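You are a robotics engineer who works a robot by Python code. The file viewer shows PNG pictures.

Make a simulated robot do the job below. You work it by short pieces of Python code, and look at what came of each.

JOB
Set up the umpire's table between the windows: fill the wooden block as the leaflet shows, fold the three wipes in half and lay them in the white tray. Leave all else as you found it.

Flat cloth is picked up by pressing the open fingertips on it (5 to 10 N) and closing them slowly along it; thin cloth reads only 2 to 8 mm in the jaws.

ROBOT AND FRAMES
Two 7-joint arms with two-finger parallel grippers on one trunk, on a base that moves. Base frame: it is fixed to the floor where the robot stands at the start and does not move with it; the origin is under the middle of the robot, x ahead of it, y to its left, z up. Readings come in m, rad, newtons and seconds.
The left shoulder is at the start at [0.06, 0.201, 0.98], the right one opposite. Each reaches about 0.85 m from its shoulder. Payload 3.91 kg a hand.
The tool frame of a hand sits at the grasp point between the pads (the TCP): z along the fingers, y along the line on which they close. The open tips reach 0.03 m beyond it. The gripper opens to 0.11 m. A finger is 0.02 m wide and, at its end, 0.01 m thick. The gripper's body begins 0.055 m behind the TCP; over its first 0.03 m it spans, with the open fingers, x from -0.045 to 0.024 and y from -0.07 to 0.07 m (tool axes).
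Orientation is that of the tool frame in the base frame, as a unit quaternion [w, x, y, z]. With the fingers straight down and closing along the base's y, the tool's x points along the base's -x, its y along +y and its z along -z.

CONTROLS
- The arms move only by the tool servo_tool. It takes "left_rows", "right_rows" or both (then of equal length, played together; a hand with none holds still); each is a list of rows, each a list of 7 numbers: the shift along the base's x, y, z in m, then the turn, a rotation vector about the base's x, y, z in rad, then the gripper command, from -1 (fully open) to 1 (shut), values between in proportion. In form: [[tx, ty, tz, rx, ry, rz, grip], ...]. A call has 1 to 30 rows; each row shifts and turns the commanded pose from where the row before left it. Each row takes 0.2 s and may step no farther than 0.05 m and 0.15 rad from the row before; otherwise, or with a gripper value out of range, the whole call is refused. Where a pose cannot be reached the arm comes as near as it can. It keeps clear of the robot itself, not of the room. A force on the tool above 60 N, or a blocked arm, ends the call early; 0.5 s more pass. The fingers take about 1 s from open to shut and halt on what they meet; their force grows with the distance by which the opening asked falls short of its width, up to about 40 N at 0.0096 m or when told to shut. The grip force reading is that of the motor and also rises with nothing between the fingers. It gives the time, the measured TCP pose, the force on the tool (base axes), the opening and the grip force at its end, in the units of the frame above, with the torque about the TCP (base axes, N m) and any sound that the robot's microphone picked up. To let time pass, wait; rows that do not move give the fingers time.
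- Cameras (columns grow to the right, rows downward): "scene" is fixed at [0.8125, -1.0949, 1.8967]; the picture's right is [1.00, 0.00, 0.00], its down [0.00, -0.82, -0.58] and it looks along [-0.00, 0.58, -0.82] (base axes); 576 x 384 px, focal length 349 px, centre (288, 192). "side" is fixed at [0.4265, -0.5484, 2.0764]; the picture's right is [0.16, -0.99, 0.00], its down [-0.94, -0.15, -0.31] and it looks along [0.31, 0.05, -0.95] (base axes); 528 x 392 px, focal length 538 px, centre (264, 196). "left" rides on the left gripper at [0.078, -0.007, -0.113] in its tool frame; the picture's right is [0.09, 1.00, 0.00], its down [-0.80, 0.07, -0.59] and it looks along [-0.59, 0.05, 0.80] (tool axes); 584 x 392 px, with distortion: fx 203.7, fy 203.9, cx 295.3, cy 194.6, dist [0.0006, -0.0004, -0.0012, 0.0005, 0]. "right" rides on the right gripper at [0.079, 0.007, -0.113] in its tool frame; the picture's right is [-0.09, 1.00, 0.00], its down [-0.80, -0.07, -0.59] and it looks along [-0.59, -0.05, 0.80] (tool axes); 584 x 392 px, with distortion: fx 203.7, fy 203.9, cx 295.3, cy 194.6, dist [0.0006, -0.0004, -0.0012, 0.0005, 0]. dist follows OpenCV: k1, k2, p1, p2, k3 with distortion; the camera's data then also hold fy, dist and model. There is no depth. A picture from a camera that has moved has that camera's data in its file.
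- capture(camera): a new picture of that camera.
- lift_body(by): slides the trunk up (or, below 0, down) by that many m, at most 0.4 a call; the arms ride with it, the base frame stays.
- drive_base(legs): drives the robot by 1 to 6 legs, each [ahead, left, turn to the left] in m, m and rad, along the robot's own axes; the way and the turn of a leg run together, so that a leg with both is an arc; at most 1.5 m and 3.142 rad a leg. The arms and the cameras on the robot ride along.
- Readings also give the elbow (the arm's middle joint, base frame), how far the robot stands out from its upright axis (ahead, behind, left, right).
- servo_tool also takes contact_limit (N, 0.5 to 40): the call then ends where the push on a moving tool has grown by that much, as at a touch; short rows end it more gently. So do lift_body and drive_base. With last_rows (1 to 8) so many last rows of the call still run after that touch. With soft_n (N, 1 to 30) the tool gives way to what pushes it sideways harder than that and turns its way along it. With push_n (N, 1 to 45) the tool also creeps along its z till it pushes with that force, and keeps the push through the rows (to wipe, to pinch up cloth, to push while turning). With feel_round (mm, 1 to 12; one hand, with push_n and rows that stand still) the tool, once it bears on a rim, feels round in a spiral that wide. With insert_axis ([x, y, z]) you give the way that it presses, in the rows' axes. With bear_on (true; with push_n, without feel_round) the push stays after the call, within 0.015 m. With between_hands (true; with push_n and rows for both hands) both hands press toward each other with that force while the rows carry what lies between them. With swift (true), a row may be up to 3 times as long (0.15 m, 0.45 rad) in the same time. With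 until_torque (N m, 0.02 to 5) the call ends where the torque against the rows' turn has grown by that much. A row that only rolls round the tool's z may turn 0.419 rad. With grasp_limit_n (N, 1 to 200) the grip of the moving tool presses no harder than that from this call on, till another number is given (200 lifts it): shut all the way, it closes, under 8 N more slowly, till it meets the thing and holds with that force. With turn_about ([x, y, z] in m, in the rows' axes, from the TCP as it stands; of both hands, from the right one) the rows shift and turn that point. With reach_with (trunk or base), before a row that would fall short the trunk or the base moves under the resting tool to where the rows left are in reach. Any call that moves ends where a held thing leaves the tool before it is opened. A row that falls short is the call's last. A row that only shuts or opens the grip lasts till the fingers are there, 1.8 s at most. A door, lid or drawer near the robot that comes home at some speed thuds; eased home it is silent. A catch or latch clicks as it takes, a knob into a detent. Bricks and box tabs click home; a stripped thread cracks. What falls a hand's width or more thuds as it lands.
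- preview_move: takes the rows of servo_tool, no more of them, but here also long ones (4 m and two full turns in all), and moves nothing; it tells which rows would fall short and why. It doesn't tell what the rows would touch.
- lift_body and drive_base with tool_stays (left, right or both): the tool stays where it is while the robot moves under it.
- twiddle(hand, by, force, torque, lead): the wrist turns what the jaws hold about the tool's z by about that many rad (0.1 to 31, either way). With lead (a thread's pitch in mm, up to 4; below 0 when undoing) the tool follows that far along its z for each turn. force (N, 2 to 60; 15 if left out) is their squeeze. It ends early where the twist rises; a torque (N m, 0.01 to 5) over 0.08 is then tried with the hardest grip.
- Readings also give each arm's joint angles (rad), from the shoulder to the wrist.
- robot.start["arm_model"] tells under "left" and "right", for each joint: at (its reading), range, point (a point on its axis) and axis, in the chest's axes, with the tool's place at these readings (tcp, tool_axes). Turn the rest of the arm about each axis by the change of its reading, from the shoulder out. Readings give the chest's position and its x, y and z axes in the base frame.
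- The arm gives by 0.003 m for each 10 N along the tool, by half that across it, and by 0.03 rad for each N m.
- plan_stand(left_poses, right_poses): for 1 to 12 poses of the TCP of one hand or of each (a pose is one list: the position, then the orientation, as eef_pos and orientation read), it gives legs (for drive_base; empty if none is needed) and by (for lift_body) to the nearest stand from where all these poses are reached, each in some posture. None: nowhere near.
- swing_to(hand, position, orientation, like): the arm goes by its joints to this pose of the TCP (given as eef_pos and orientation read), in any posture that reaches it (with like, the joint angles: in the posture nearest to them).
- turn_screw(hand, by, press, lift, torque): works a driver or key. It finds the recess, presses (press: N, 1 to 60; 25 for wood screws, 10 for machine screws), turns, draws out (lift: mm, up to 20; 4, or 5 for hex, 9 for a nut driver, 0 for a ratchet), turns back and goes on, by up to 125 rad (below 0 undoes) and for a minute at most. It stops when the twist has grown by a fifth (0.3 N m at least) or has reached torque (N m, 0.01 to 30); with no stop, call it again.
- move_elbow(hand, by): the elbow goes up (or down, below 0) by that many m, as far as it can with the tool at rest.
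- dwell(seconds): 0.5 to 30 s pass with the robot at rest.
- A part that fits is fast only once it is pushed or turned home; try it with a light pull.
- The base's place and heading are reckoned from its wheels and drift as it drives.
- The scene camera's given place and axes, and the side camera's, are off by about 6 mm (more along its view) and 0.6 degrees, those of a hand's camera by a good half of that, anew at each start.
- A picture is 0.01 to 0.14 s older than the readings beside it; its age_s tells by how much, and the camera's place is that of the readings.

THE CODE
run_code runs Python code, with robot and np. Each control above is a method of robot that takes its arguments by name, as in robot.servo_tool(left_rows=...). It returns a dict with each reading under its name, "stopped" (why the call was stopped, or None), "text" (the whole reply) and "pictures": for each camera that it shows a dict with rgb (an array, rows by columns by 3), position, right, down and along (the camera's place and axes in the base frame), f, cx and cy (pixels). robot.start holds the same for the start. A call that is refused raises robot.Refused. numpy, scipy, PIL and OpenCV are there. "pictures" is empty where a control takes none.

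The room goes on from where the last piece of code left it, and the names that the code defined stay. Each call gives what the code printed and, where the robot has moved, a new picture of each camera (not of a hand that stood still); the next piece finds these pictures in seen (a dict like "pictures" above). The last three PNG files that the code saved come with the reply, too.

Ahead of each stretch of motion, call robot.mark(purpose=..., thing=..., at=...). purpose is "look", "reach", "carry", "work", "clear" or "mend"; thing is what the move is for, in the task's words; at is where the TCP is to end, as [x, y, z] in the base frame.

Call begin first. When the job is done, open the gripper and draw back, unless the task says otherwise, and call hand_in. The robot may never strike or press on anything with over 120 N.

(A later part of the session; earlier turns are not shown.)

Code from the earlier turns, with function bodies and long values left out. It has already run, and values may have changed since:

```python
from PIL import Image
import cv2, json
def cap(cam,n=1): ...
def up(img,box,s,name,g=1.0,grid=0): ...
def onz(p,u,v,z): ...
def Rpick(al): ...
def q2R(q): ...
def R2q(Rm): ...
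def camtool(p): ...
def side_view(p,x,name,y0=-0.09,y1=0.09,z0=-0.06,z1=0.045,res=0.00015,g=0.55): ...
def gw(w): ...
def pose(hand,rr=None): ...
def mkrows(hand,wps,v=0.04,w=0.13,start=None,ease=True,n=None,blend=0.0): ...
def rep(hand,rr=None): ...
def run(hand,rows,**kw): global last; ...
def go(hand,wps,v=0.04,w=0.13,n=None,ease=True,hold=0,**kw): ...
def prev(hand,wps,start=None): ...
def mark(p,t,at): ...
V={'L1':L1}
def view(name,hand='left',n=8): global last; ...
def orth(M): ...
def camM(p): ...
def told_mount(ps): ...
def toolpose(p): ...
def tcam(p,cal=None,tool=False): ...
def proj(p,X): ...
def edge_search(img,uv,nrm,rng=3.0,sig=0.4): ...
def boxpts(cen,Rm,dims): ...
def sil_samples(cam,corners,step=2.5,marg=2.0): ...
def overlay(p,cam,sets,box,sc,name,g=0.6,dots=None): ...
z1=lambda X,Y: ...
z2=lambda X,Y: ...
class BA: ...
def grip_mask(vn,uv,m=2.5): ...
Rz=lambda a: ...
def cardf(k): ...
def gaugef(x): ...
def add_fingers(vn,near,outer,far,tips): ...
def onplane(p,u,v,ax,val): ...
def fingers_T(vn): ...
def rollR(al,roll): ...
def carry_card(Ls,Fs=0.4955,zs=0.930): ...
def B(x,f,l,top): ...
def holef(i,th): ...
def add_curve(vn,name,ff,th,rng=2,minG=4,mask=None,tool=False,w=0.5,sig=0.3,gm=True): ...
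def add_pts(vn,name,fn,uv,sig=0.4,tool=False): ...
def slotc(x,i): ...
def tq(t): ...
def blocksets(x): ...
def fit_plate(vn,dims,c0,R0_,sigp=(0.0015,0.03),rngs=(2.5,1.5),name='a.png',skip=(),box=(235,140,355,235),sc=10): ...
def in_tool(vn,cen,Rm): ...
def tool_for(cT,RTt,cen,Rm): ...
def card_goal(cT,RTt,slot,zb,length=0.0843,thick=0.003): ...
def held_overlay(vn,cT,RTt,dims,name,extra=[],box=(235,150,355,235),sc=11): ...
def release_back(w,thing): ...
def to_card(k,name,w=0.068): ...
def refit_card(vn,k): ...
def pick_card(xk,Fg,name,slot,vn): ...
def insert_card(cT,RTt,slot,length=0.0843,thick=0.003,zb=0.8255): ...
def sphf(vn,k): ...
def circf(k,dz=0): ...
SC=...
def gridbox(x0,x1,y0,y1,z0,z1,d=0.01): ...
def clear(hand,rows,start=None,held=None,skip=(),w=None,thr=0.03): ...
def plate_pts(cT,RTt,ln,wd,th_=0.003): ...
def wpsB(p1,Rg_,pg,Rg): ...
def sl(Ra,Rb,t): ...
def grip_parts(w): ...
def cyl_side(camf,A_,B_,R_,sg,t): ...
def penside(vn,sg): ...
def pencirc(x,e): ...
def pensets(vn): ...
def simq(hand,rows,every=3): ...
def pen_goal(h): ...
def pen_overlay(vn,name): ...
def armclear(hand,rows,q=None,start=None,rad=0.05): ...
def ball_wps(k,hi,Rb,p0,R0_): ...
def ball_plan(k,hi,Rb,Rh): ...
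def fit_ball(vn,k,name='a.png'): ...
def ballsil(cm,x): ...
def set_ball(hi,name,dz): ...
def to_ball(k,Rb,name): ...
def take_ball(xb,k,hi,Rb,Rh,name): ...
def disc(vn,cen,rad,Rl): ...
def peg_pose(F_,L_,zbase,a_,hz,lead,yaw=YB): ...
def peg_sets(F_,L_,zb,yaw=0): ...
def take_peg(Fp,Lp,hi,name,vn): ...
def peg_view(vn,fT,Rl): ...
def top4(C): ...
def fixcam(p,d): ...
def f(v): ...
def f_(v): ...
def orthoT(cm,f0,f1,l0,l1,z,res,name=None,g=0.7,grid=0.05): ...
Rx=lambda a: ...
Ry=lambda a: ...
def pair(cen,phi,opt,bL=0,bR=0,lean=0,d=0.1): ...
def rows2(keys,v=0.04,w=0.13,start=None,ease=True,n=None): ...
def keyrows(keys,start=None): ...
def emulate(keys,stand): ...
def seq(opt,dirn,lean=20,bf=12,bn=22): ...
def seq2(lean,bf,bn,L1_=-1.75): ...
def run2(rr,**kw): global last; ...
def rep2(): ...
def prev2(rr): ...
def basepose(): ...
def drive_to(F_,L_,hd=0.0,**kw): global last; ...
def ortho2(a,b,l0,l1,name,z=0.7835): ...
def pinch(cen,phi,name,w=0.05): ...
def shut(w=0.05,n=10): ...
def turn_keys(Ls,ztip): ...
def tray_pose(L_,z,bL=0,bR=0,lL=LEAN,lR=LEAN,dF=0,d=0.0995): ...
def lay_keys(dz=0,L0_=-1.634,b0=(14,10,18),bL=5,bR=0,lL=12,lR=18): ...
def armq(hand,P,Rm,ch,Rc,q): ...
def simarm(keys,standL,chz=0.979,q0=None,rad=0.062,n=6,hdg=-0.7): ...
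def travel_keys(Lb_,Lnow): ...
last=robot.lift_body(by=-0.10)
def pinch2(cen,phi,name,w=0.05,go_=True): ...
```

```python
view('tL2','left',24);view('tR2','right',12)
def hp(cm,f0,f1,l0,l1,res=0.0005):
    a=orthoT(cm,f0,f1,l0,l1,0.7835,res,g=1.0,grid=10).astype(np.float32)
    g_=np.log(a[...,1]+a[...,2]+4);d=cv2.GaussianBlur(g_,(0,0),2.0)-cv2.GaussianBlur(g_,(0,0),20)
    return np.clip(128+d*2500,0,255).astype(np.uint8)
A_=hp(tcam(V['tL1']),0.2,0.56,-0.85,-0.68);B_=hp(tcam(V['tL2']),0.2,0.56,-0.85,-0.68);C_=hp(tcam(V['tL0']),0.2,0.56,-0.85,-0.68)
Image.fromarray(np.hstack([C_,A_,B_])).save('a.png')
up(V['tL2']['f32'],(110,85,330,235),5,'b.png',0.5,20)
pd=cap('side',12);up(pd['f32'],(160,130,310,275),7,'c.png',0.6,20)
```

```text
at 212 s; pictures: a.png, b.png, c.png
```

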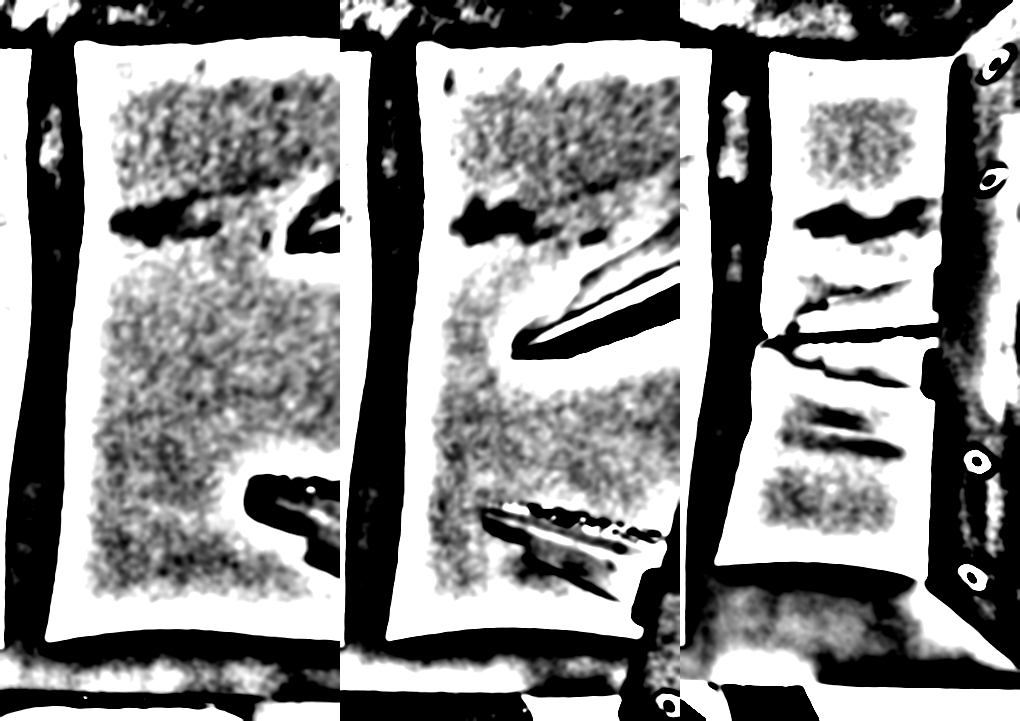

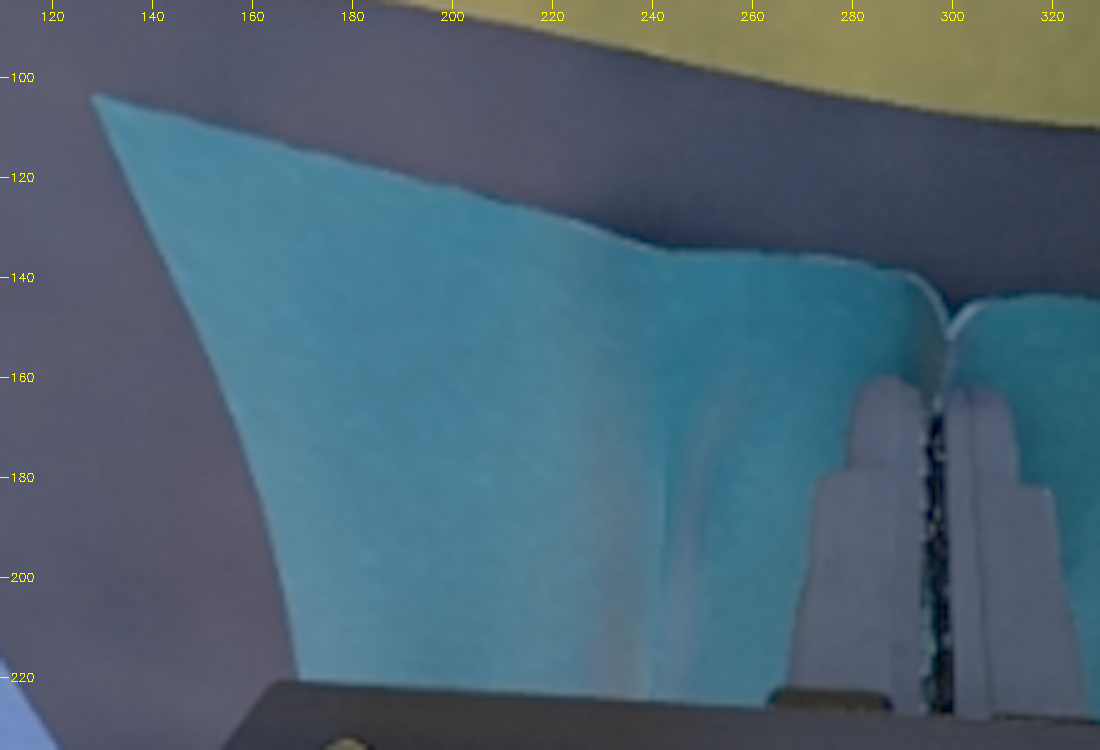

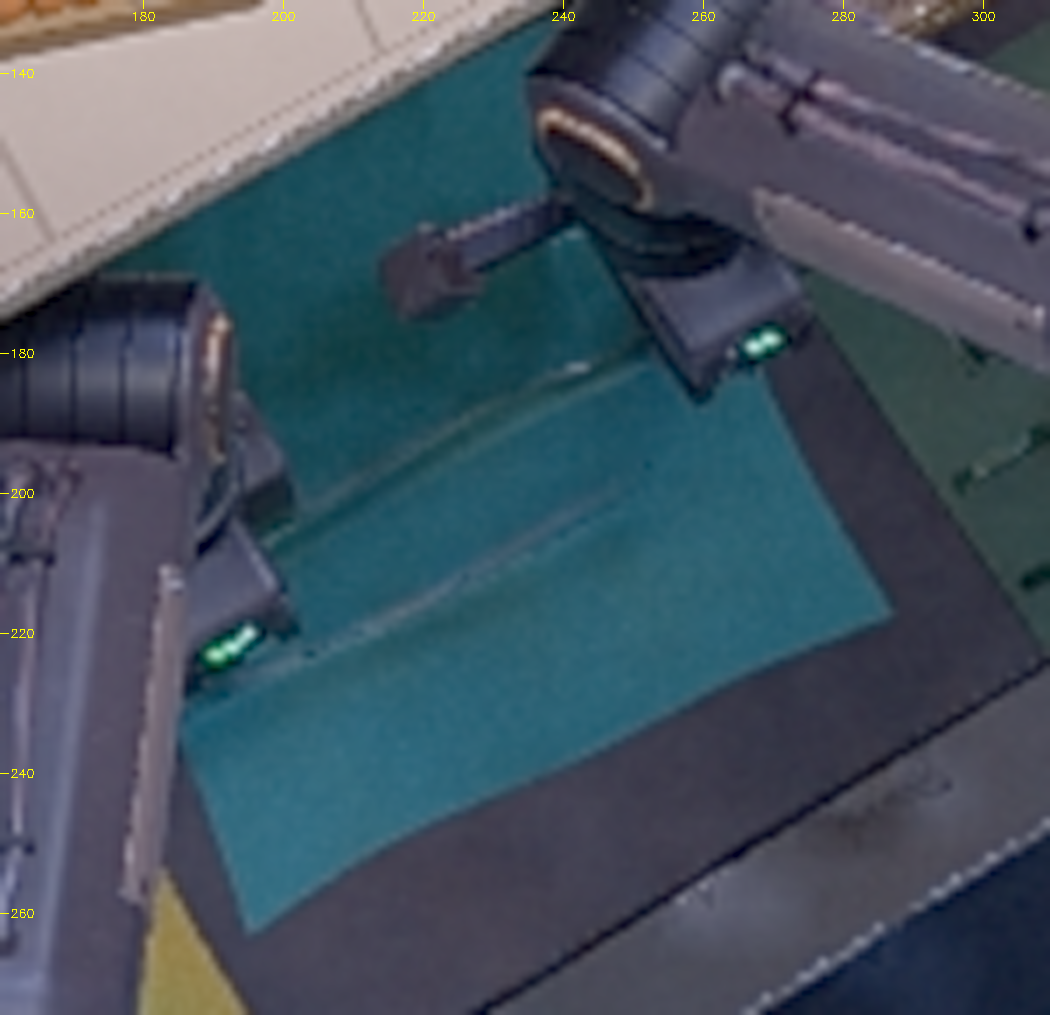

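```python
def lift_keys(F_,L_,phi):
    return [(pair([F_-0.002,L_,0.796],phi,2,0,0,4,0.099),1,1,0.012),(pair([F_-0.010,L_,0.817],phi,2,0,0,12,0.099),1,1,0.018),(pair([F_-0.026,L_,0.852],phi,2,0,0,18,0.099),1,1,0.022),(pair([0.333,L_,0.89],phi,2,0,0,18,0.099),1,1,0.022)]
rr=rows2(lift_keys(0.3854,-0.8434,-2.7),w=0.08);t_=prev2(rr);print(t_)
for hd in rr: clear(hd,rr[hd],skip=('table',),thr=0.05);armclear(hd,rr[hd])
if 'every row' in t_:
    mark('work','teal wipe',pair([0.333,-0.8434,0.99],-2.7,2,0,0,18,0.099)['left'][0])
    run2(rr)
    if not last['stopped'] and min(last['left_opening'],last['right_opening'])>0.0012:
        last=robot.lift_body(by=0.10);rep2()
```

```text
every row is in reach
8 rows; wrist-shelf 16mm@3
forearm-shelf (np.float64(0.02848952608714428), 3) ik err 0.0 q end [ 0.44  0.48  1.01  1.63 -0.91  1.25 -0.86]
8 rows; wrist-shelf 21mm@3, body-ball0 32mm@0, fing-block 34mm@0
forearm-shelf (np.float64(0.03328511081383752), 2) ik err 0.0 q end [-0.83  0.52 -0.37  1.53 -0.32  1.04  2.22]
left p [ 0.329  -0.7437  0.9147] z [ 0.304 -0.019 -0.952] F [ 0.2 -3.7 -0.1] open 0.002 gf 38.8 q [ 0.45  0.48  1.01  1.64 -0.9   1.24 -0.86] elb [ 0.03  -0.537  1.138]
right p [ 0.3191 -0.9419  0.9155] z [ 0.313 -0.013 -0.95 ] F [0.9 3.6 0.4] open 0.0025 gf 26.1 q [-0.85  0.52 -0.39  1.54 -0.32  1.02  2.22] elb [-0.006 -1.089  1.198]
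t 213.9 chest [-0.1737 -0.9021  0.8793] stop None []
left p [ 0.3289 -0.7439  1.0146] z [ 0.304 -0.017 -0.953] F [ 0.1 -3.5 -0.1] open 0.002 gf 38.7 q [ 0.45  0.48  1.02  1.64 -0.9   1.24 -0.86] elb [ 0.03  -0.537  1.237]
right p [ 0.3188 -0.942   1.015 ] z [ 0.311 -0.014 -0.95 ] F [0.7 3.7 0.6] open 0.0025 gf 26.0 q [-0.84  0.52 -0.38  1.54 -0.32  1.03  2.22] elb [-0.007 -1.09   1.298]
t 215.8 chest [-0.1735 -0.9021  0.9789] stop None []
at 216 s; pictures: scene, right, left, side
```

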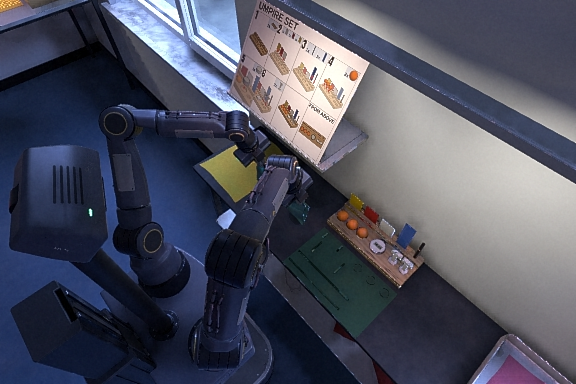

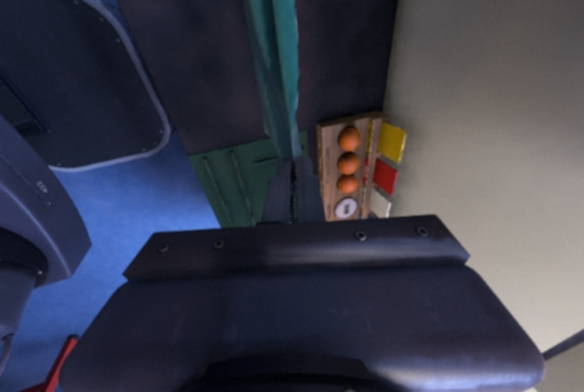

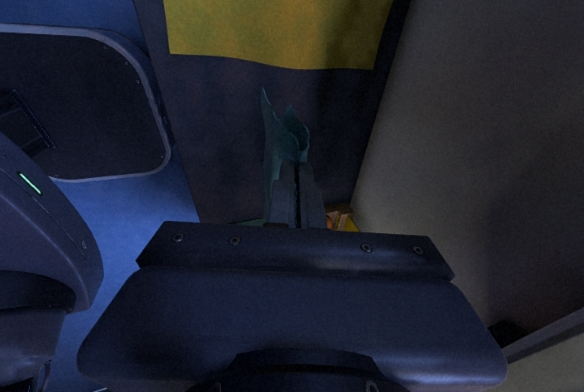

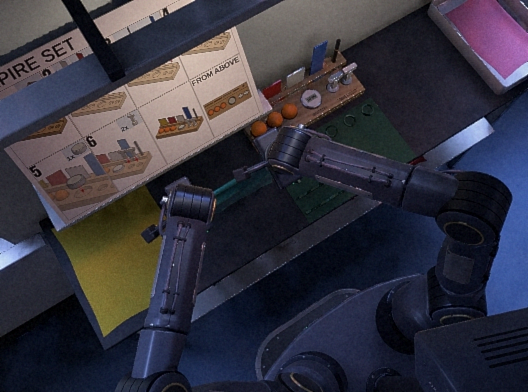

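```python
view('tL3','left',16);view('tR3','right',8)
up(V['tL3']['f32'],(235,70,345,230),6,'a.png',0.5,10)
ps=cap('scene',12);up(ps['f32'],(270,180,330,240),14,'b.png',0.55,10)
pd=cap('side',12);up(pd['f32'],(190,150,290,230),10,'c.png',0.55,10)
```

```text
at 217 s; pictures: a.png, b.png, c.png
```

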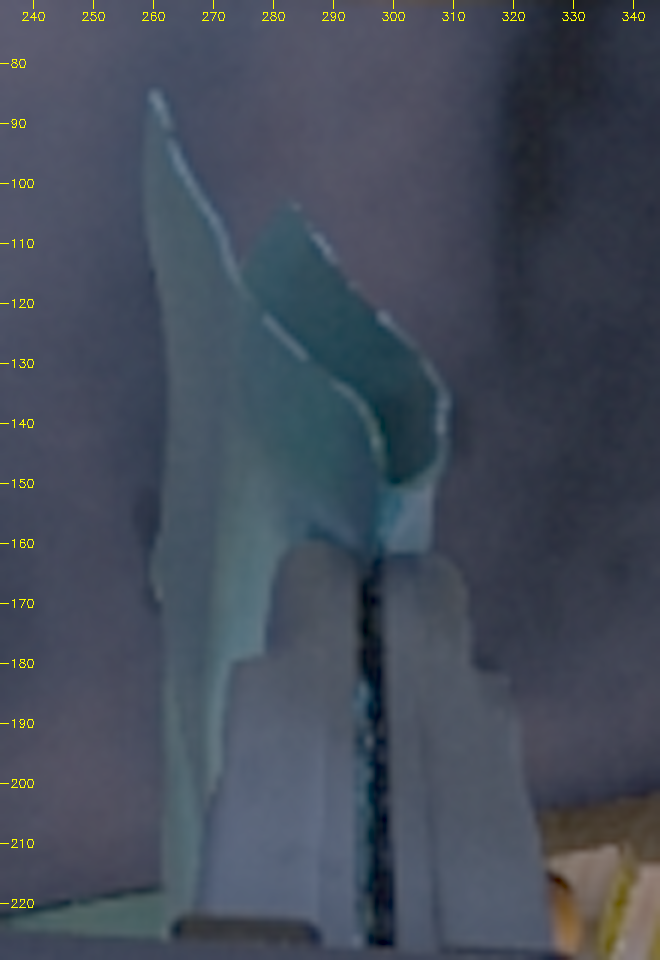

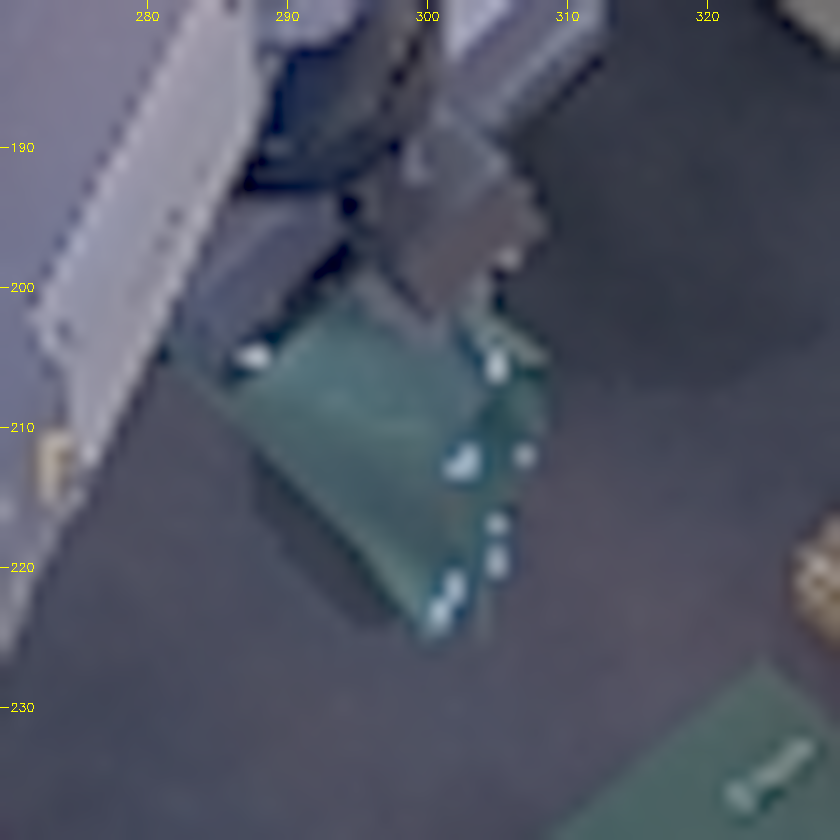

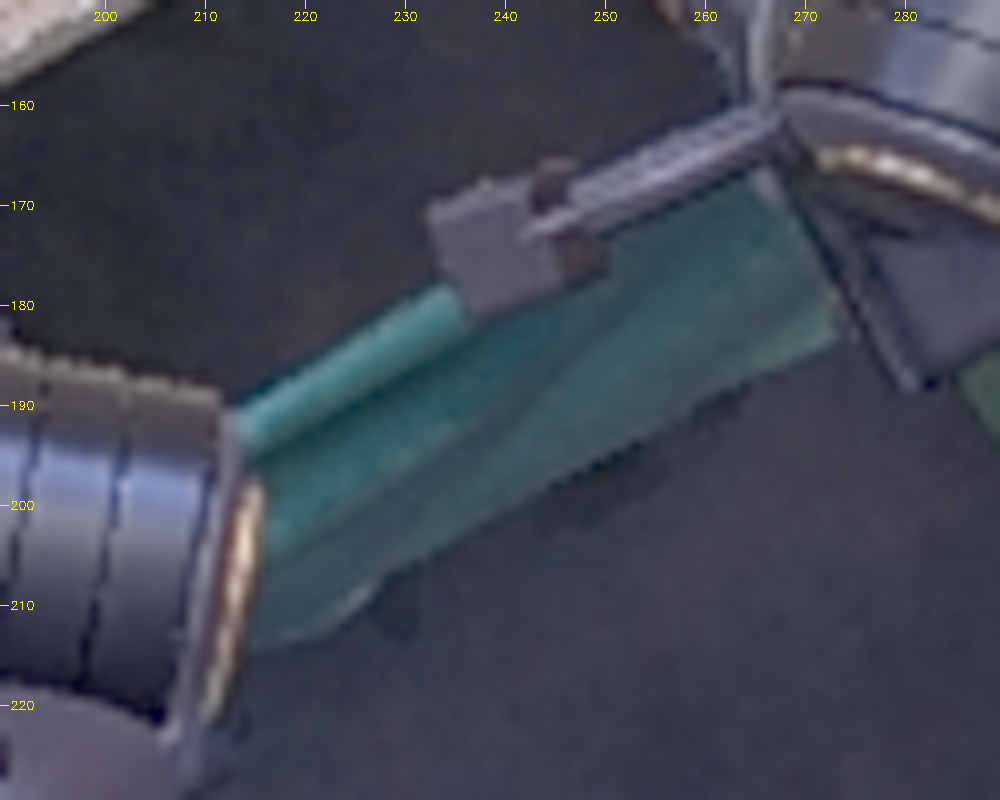

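```python
cm=tcam(V['tR3'])
up(V['tR3']['f32'],(0,200,160,392),4,'a.png',0.6,20)
for uv in[(76,336),(60,360),(35,388)]: print(uv,onz(cm,*uv,0.0),onz(cm,*uv,0.45))
sL=-1.70
def place_keys(dz,zt=0.985,Ls=-1.634):
    return [(pair([0.345,Ls-0.003,zt],28,2,2,1,18,0.099),),(pair([0.362,Ls,zt],60,2,4,3,16,0.099),),(tray_pose(Ls,zt-0.003,5,4,13,18,d=0.099),),(tray_pose(Ls,0.94+dz,5,4,12,18,d=0.099),)]
keys=[k[0] for k in place_keys(0.004)]+[k[0] for k in lay_keys(0.004,b0=(5,4,12),bL=2,bR=0,lL=8)]+[tray_pose(-1.779,0.803,2,0,8,15),tray_pose(-1.765,0.87,2,0,8,15)]
for sL in(-1.68,-1.70,-1.72): print(sL,emulate(keys,(-0.172,sL,-0.7)))
```

```text
(76, 336) [-1.3017 -2.4054  0.    ] [-0.6632 -1.7876  0.45  ]
(60, 360) [-1.5698 -2.6289  0.    ] [-0.824  -1.9217  0.45  ]
(35, 388) [-1.9439 -2.8886  0.    ] [-1.0484 -2.0774  0.45  ]
-1.68 every row is in reach
-1.7 every row is in reach
-1.72 every row is in reach
at 217 s; pictures: scene, side, a.png
```

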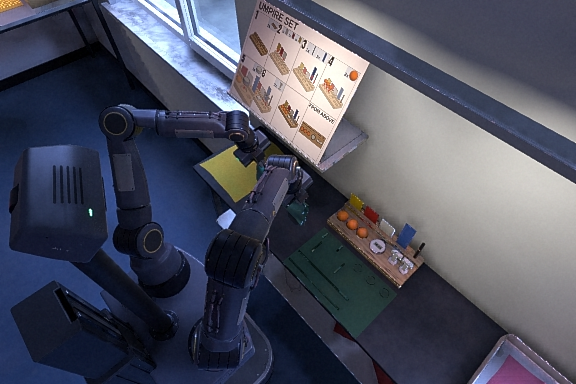

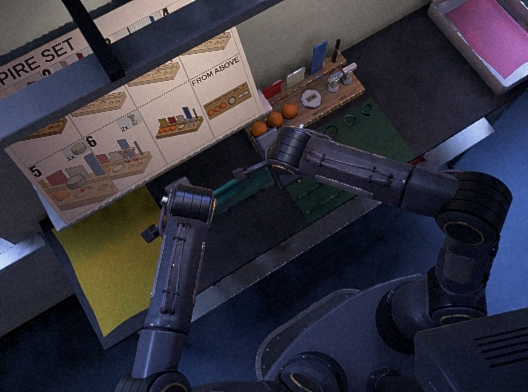

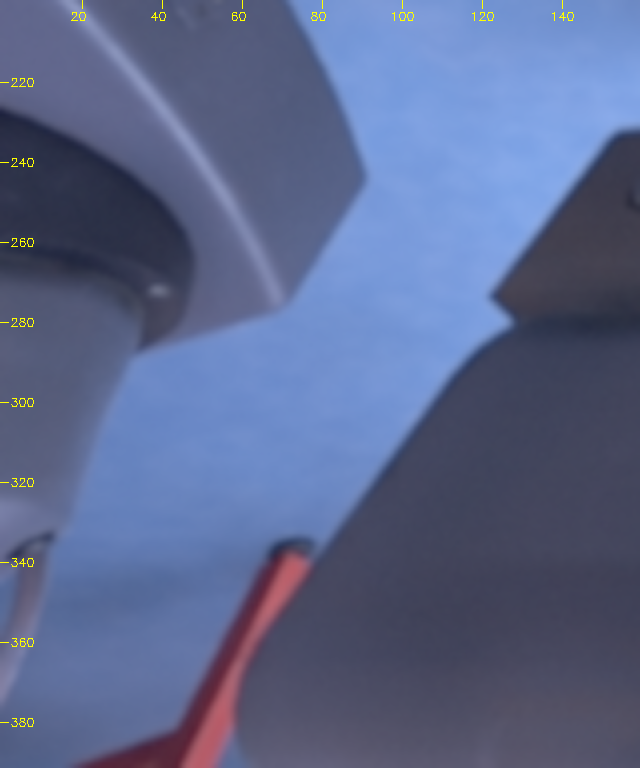

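```python
mark('carry','teal wipe',tray_pose(-1.779,0.803,2,0,8,15)['left'][0])
drive_to(-0.170,-1.692,-0.7)
view('tL4','left');view('tR4','right')
Image.fromarray(np.hstack([orthoT(tcam(V['tL4']),0.18,0.58,-1.87,-1.55,0.828,0.0005,g=0.6),orthoT(tcam(V['tR4']),0.18,0.58,-1.87,-1.55,0.828,0.0005,g=0.8)])).save('a.png')
```

```text
leg [0.01419889706299274, -0.7876763601916263, 0.0016036763096978213]
left p [ 0.3403 -1.5253  1.0151] z [ 0.304 -0.018 -0.952] F [ 0.2 -3.7  0.3] open 0.002 gf 39.2 q [ 0.45  0.48  1.02  1.64 -0.9   1.24 -0.86] elb [ 0.04  -1.32   1.238]
right p [ 0.331  -1.7233  1.0153] z [ 0.311 -0.013 -0.95 ] F [0.8 3.5 0.1] open 0.0025 gf 26.5 q [-0.84  0.52 -0.38  1.54 -0.32  1.03  2.22] elb [ 0.006 -1.872  1.298]
t 221.6 chest [-0.1616 -1.685   0.9789] stop None []
base [-0.1629 -1.6834  0.    ] -0.4481092071723066
at 222 s; pictures: scene, right, left, side, a.png
```

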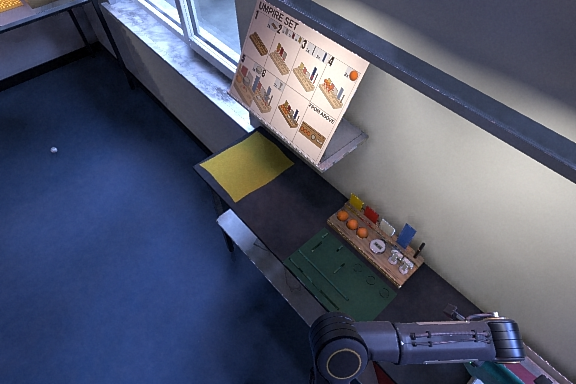

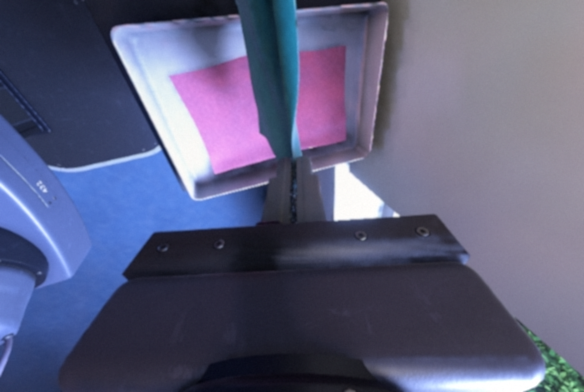

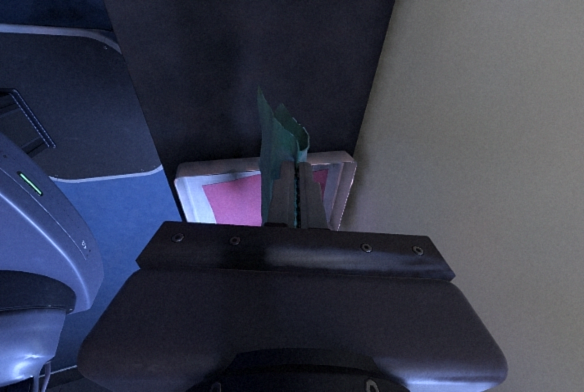

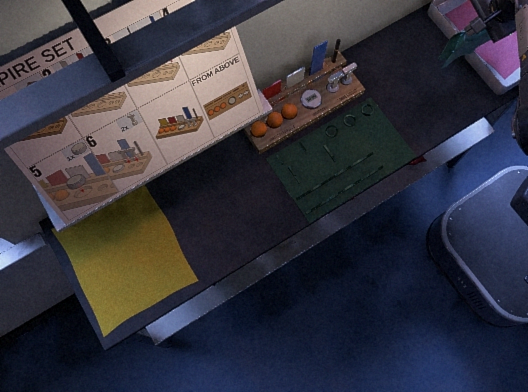

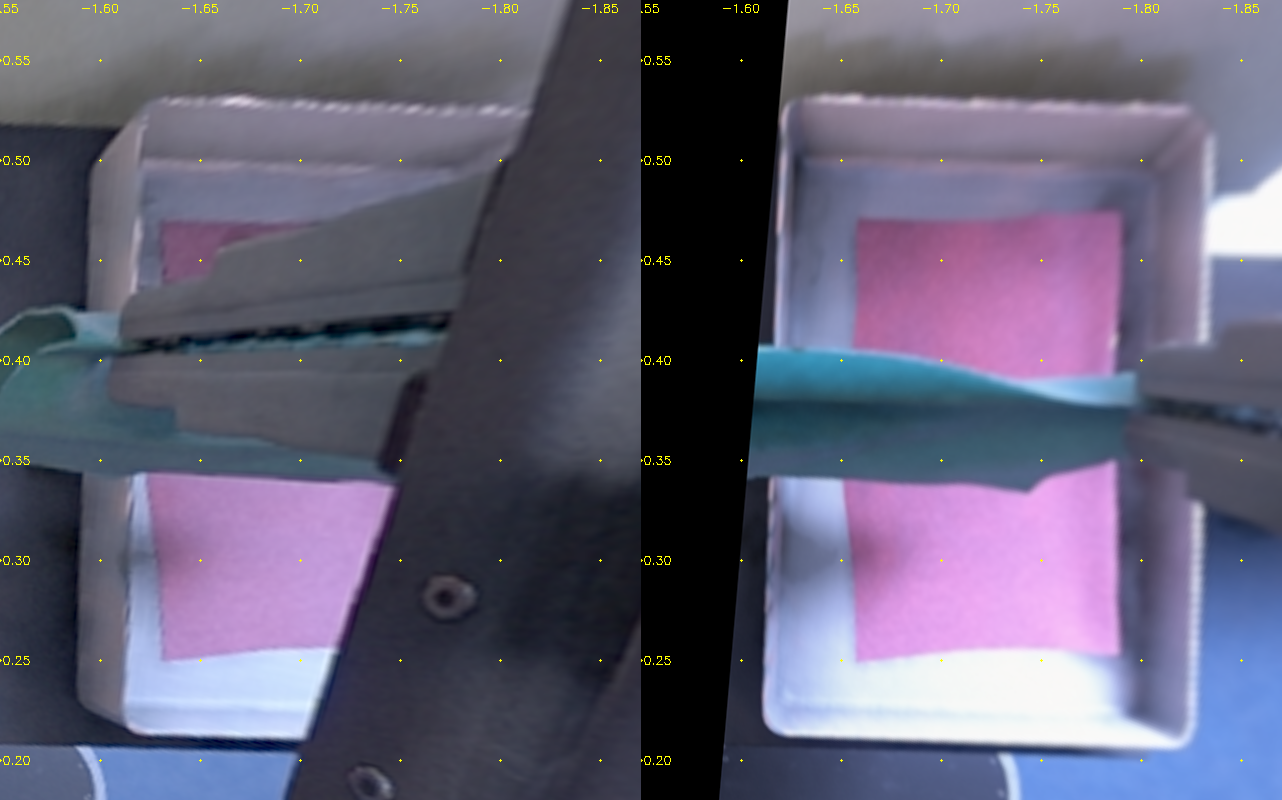

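```python
TC=[0.371,-1.7235]
SC['trayL']=(0.212,0.533,-1.620,-1.611,0.78,0.829);SC['trayR']=(0.210,0.530,-1.838,-1.823,0.78,0.829);SC['trayF']=(0.207,0.217,-1.83,-1.611,0.78,0.829);SC['trayB']=(0.524,0.534,-1.838,-1.615,0.78,0.829)
def place_keys(dz,Ls,zt=0.987,b=(3,2),lL=12):
    return [(pair([0.352,Ls+0.008,zt],28,2,b[0]/3,b[1]/3,18,0.0988),),(pair([0.364,Ls+0.002,zt],60,2,b[0]*2/3,b[1]*2/3,16,0.0988),),(tray_pose(Ls,zt-0.003,b[0],b[1],lL+1,18,d=0.0988),),(tray_pose(Ls,0.94+dz,b[0],b[1],lL,18,d=0.0988),None,None,0.015)]
Ls=-1.644
for b in[(0,0),(2,2),(5,4)]:
    rr=rows2(place_keys(0.004,Ls,b=b),v=0.03,w=0.10);print(b,len(rr['left']),prev2(rr))
    r2=rows2(place_keys(0.004,Ls,b=b)+lay_keys(0.004,L0_=Ls,b0=(*b,12),bL=min(b[0],2),bR=0,lL=8)+[(tray_pose(Ls-0.145,0.803,min(b[0],2),0,8,15),)],v=0.03,w=0.13);print(len(r2['left']),prev2(r2))
for hd in r2: clear(hd,r2[hd],skip=('table',),thr=0.04)
```

```text
(0, 0) 20 every row is in reach
23 every row is in reach
(2, 2) 20 every row is in reach
23 every row is in reach
(5, 4) 20 every row is in reach
23 every row is in reach
23 rows; fing-trayR 16mm@22
23 rows; fing-trayR 10mm@22, wrist-wall 24mm@22, body-wall 39mm@22
at 222 s; pictures: scene, side
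```

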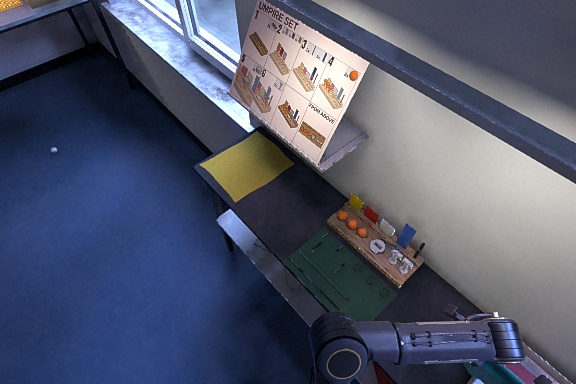

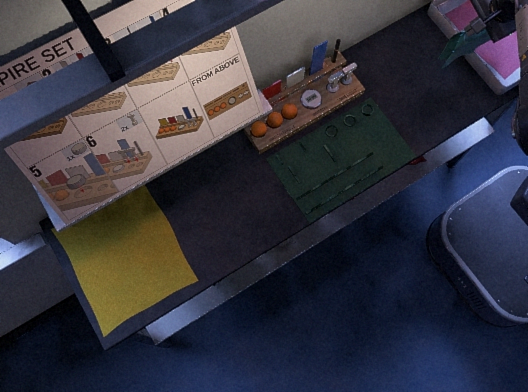

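```python
rr=rows2(place_keys(0.004,Ls,b=(2,2)),v=0.03,w=0.10)
mark('carry','teal wipe',tray_pose(Ls-0.145,0.803,2,0,8,15)['left'][0])
run2(rr)
view('tL5','left');view('tR5','right')
Image.fromarray(np.hstack([orthoT(tcam(V['tL5']),0.18,0.58,-1.87,-1.55,0.80,0.0005,g=0.6),orthoT(tcam(V['tR5']),0.18,0.58,-1.87,-1.55,0.80,0.0005,g=0.8)])).save('a.png')
pd=cap('side',8);up(pd['f32'],(410,0,528,120),8,'b.png',0.55,20)
```

```text
left p [ 0.2715 -1.649   0.974 ] z [ 0.039  0.207 -0.978] F [ 3.7 -0.5  0.4] open 0.0017 gf 37.6 q [-0.17  0.67  0.67  1.57 -0.8   1.52  1.04] elb [ 0.105 -1.429  1.24 ]
right p [ 0.4681 -1.655   0.9726] z [ 0.03   0.308 -0.951] F [-2.7  0.2 -0.2] open 0.0024 gf 25.9 q [-0.35  1.08  0.12  0.62 -0.15  1.43  0.43] elb [ 0.175 -1.848  1.164]
t 226.0 chest [-0.161  -1.6854  0.9787] stop None []
at 227 s; pictures: scene, right, left, side, a.png, b.png
```

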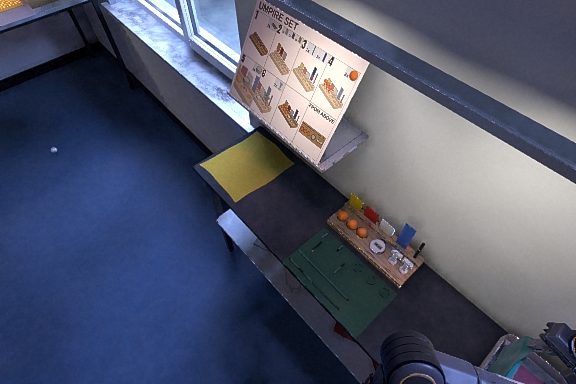

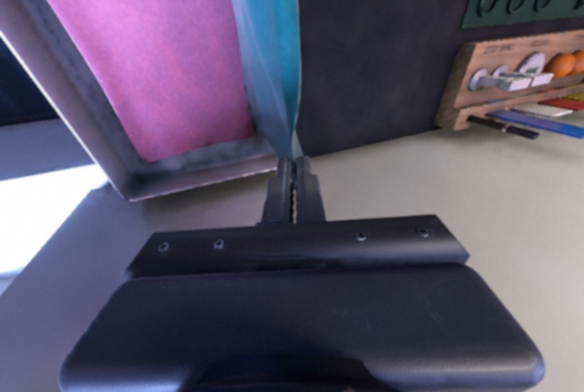

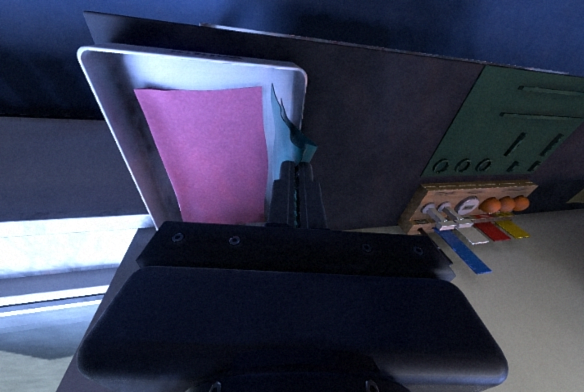

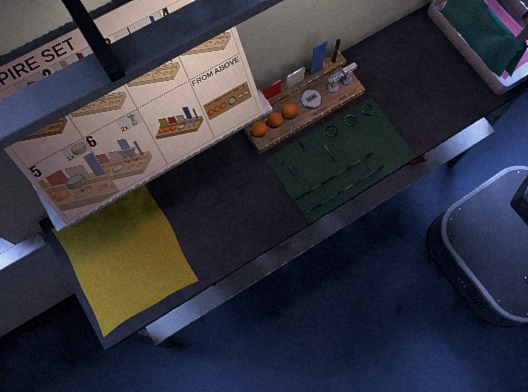

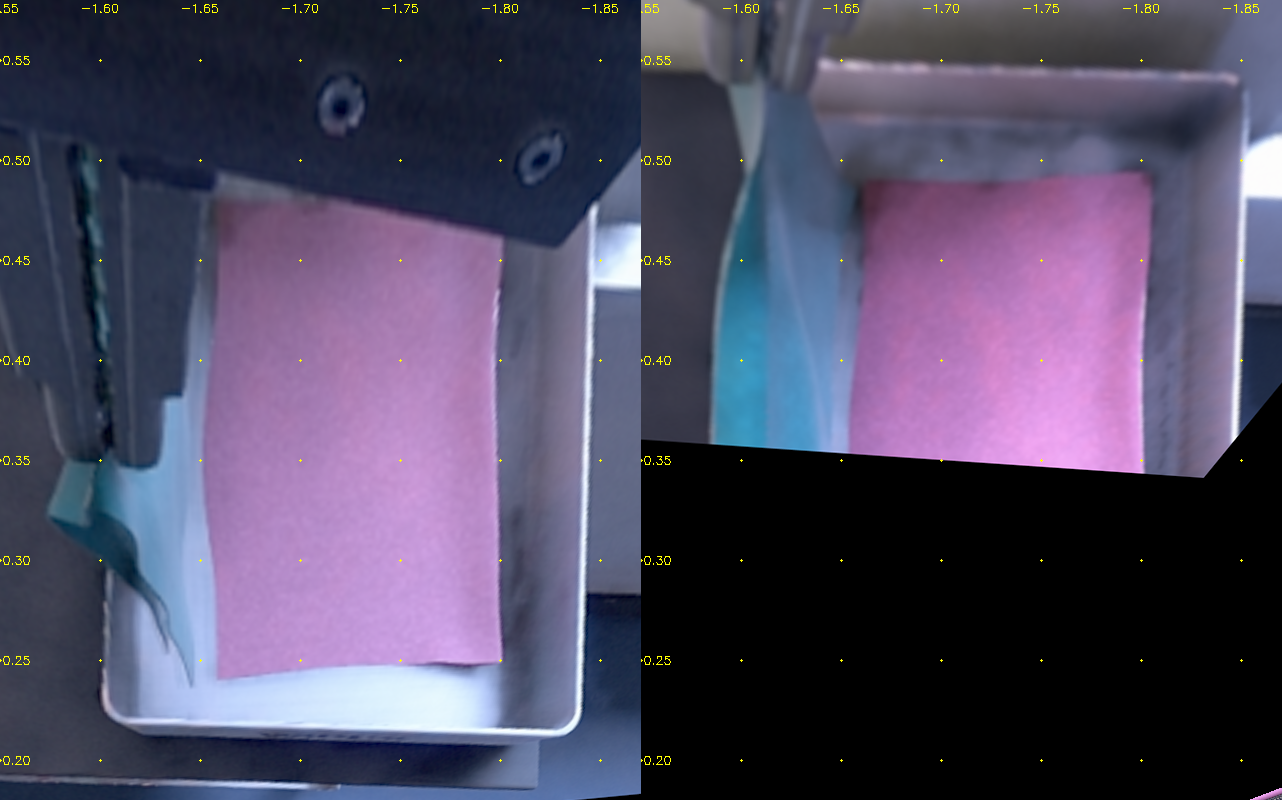

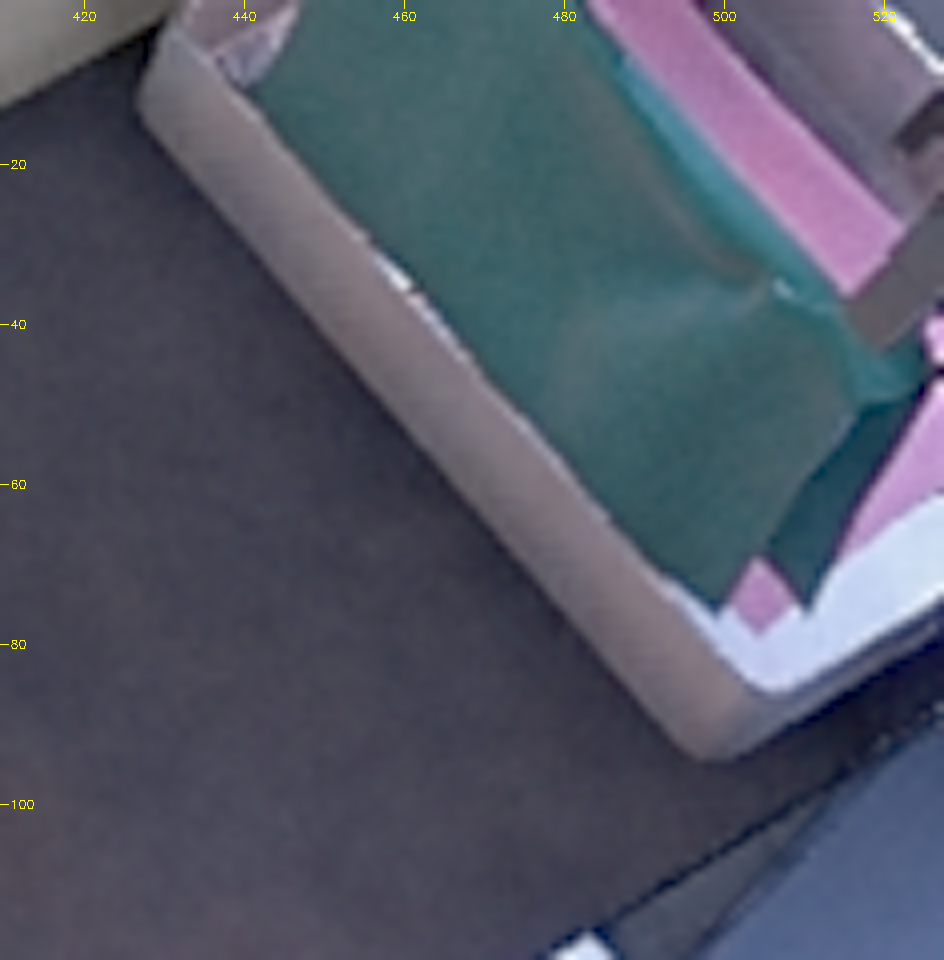

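```python
def lay2(dz,Ls,b0=(2,2,12),end=0.143):
    ks=lay_keys(dz,L0_=Ls,b0=b0,bL=2,bR=0,lL=8,lR=17)
    ks[-1]=(tray_pose(Ls-0.132,0.804+dz,2,0,8,16),)
    return ks+[(tray_pose(Ls-end,0.799+dz,2,0,8,15),None,None,0.01)]
rr=rows2(lay2(0.004,Ls),v=0.015,w=0.07);t_=prev2(rr);print(len(rr['left']),t_)
if 'every row' in t_:
    mark('carry','teal wipe',tray_pose(Ls-0.143,0.803,2,0,8,15)['left'][0]);run2(rr)
    view('tL6','left');view('tR6','right')
    Image.fromarray(np.hstack([orthoT(tcam(V['tL6']),0.18,0.58,-1.87,-1.55,0.792,0.0005,g=0.6),orthoT(tcam(V['tR6']),0.18,0.58,-1.87,-1.55,0.792,0.0005,g=0.8)])).save('a.png')
    pd=cap('side',8);up(pd['f32'],(410,0,528,120),8,'b.png',0.55,20)
```

```text
15 every row is in reach
left p [ 0.2713 -1.791   0.8324] z [ 0.034  0.145 -0.989] F [ 4.6 -0.1  0.4] open 0.0017 gf 37.7 q [-0.39  1.12  0.57  1.4  -0.93  1.3   1.29] elb [ 0.178 -1.545  1.159]
right p [ 0.47   -1.7965  0.8311] z [ 0.008  0.264 -0.964] F [-4.3  0.1  0. ] open 0.0024 gf 26.5 q [-0.06  1.04  0.08  0.98 -0.17  1.13  0.18] elb [ 0.186 -1.93   1.144]
t 230.0 chest [-0.1608 -1.6863  0.9787] stop None []
at 230 s; pictures: scene, right, left, side, a.png, b.png
```

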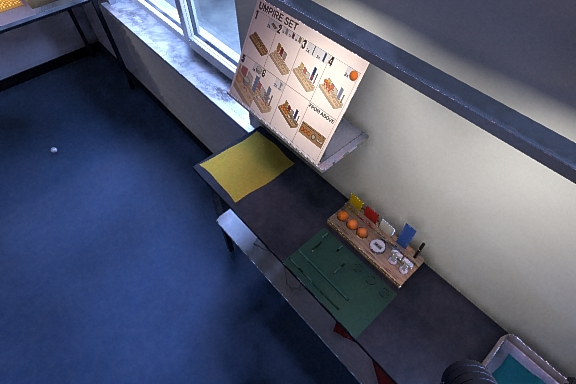

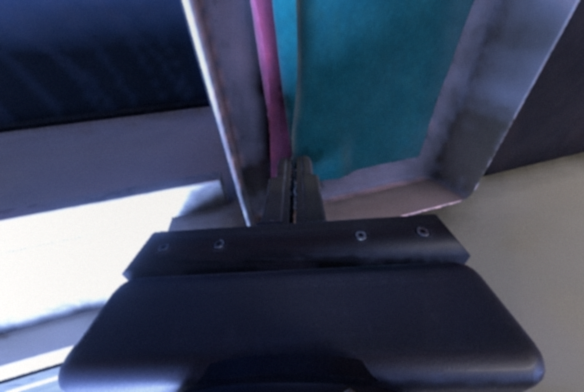

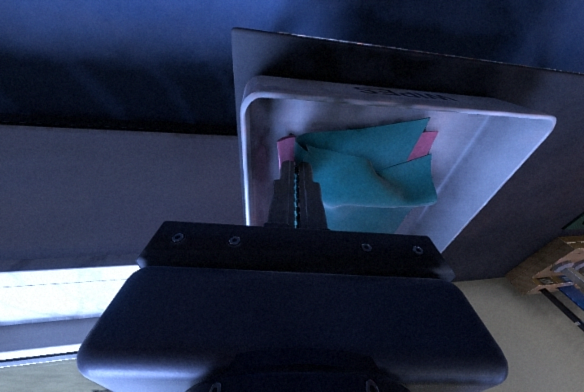

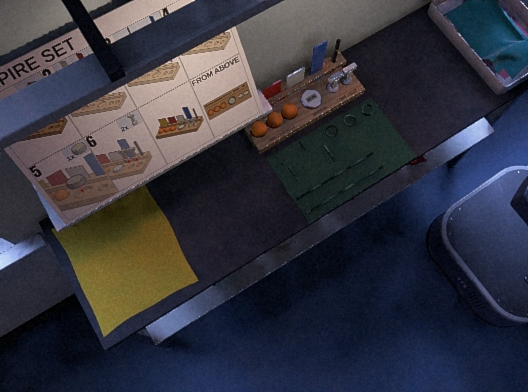

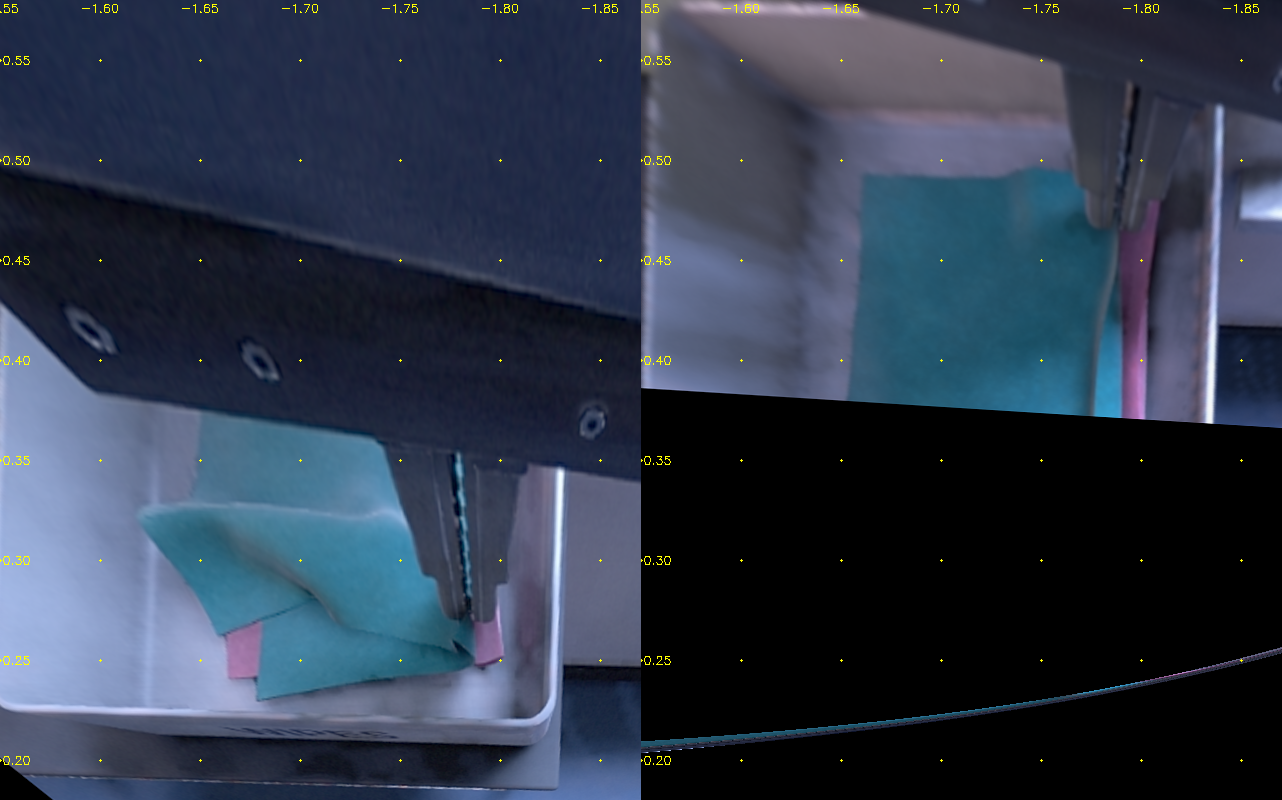

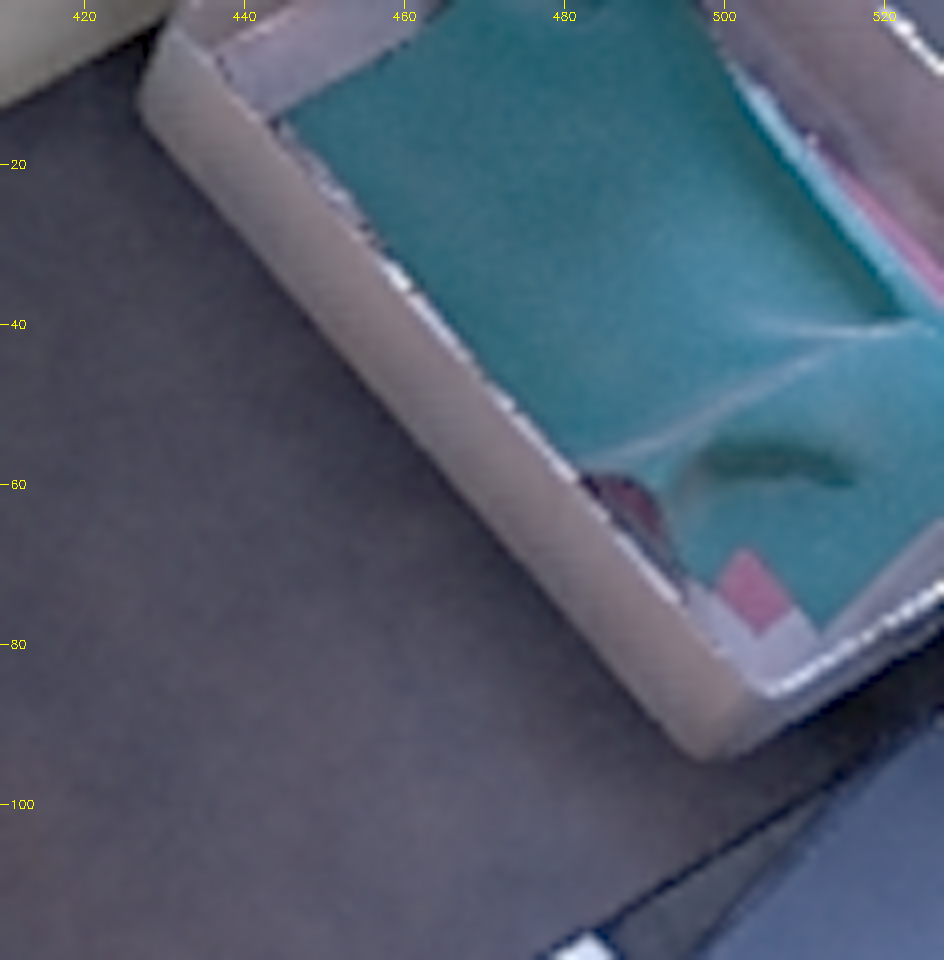

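```python
mark('clear','teal wipe',tray_pose(Ls-0.135,0.835,2,0,8,15)['left'][0])
z=[[0,0,0,0,0,0,gw(0.014)]]*2
run2({'left':z,'right':z})
view('tL7','left');view('tR7','right')
Image.fromarray(np.hstack([orthoT(tcam(V['tL7']),0.18,0.58,-1.87,-1.55,0.792,0.0005,g=0.6),orthoT(tcam(V['tR7']),0.18,0.58,-1.87,-1.55,0.792,0.0005,g=0.8)])).save('a.png')
pd=cap('side',8);up(pd['f32'],(410,0,528,120),8,'b.png',0.55,20)
```

```text
left p [ 0.2727 -1.7892  0.8328] z [ 0.032  0.139 -0.99 ] F [ 0.2 -0.3  0.4] open 0.0137 gf 0.0 q [-0.39  1.11  0.57  1.4  -0.93  1.3   1.28] elb [ 0.178 -1.543  1.159]
right p [ 0.4697 -1.7961  0.8307] z [ 0.005  0.263 -0.965] F [0.6 0.2 0.3] open 0.0144 gf 0.0 q [-0.06  1.05  0.09  0.97 -0.17  1.13  0.18] elb [ 0.187 -1.931  1.144]
t 232.6 chest [-0.1608 -1.6862  0.9787] stop None []
at 233 s; pictures: scene, right, left, side, a.png, b.png
```

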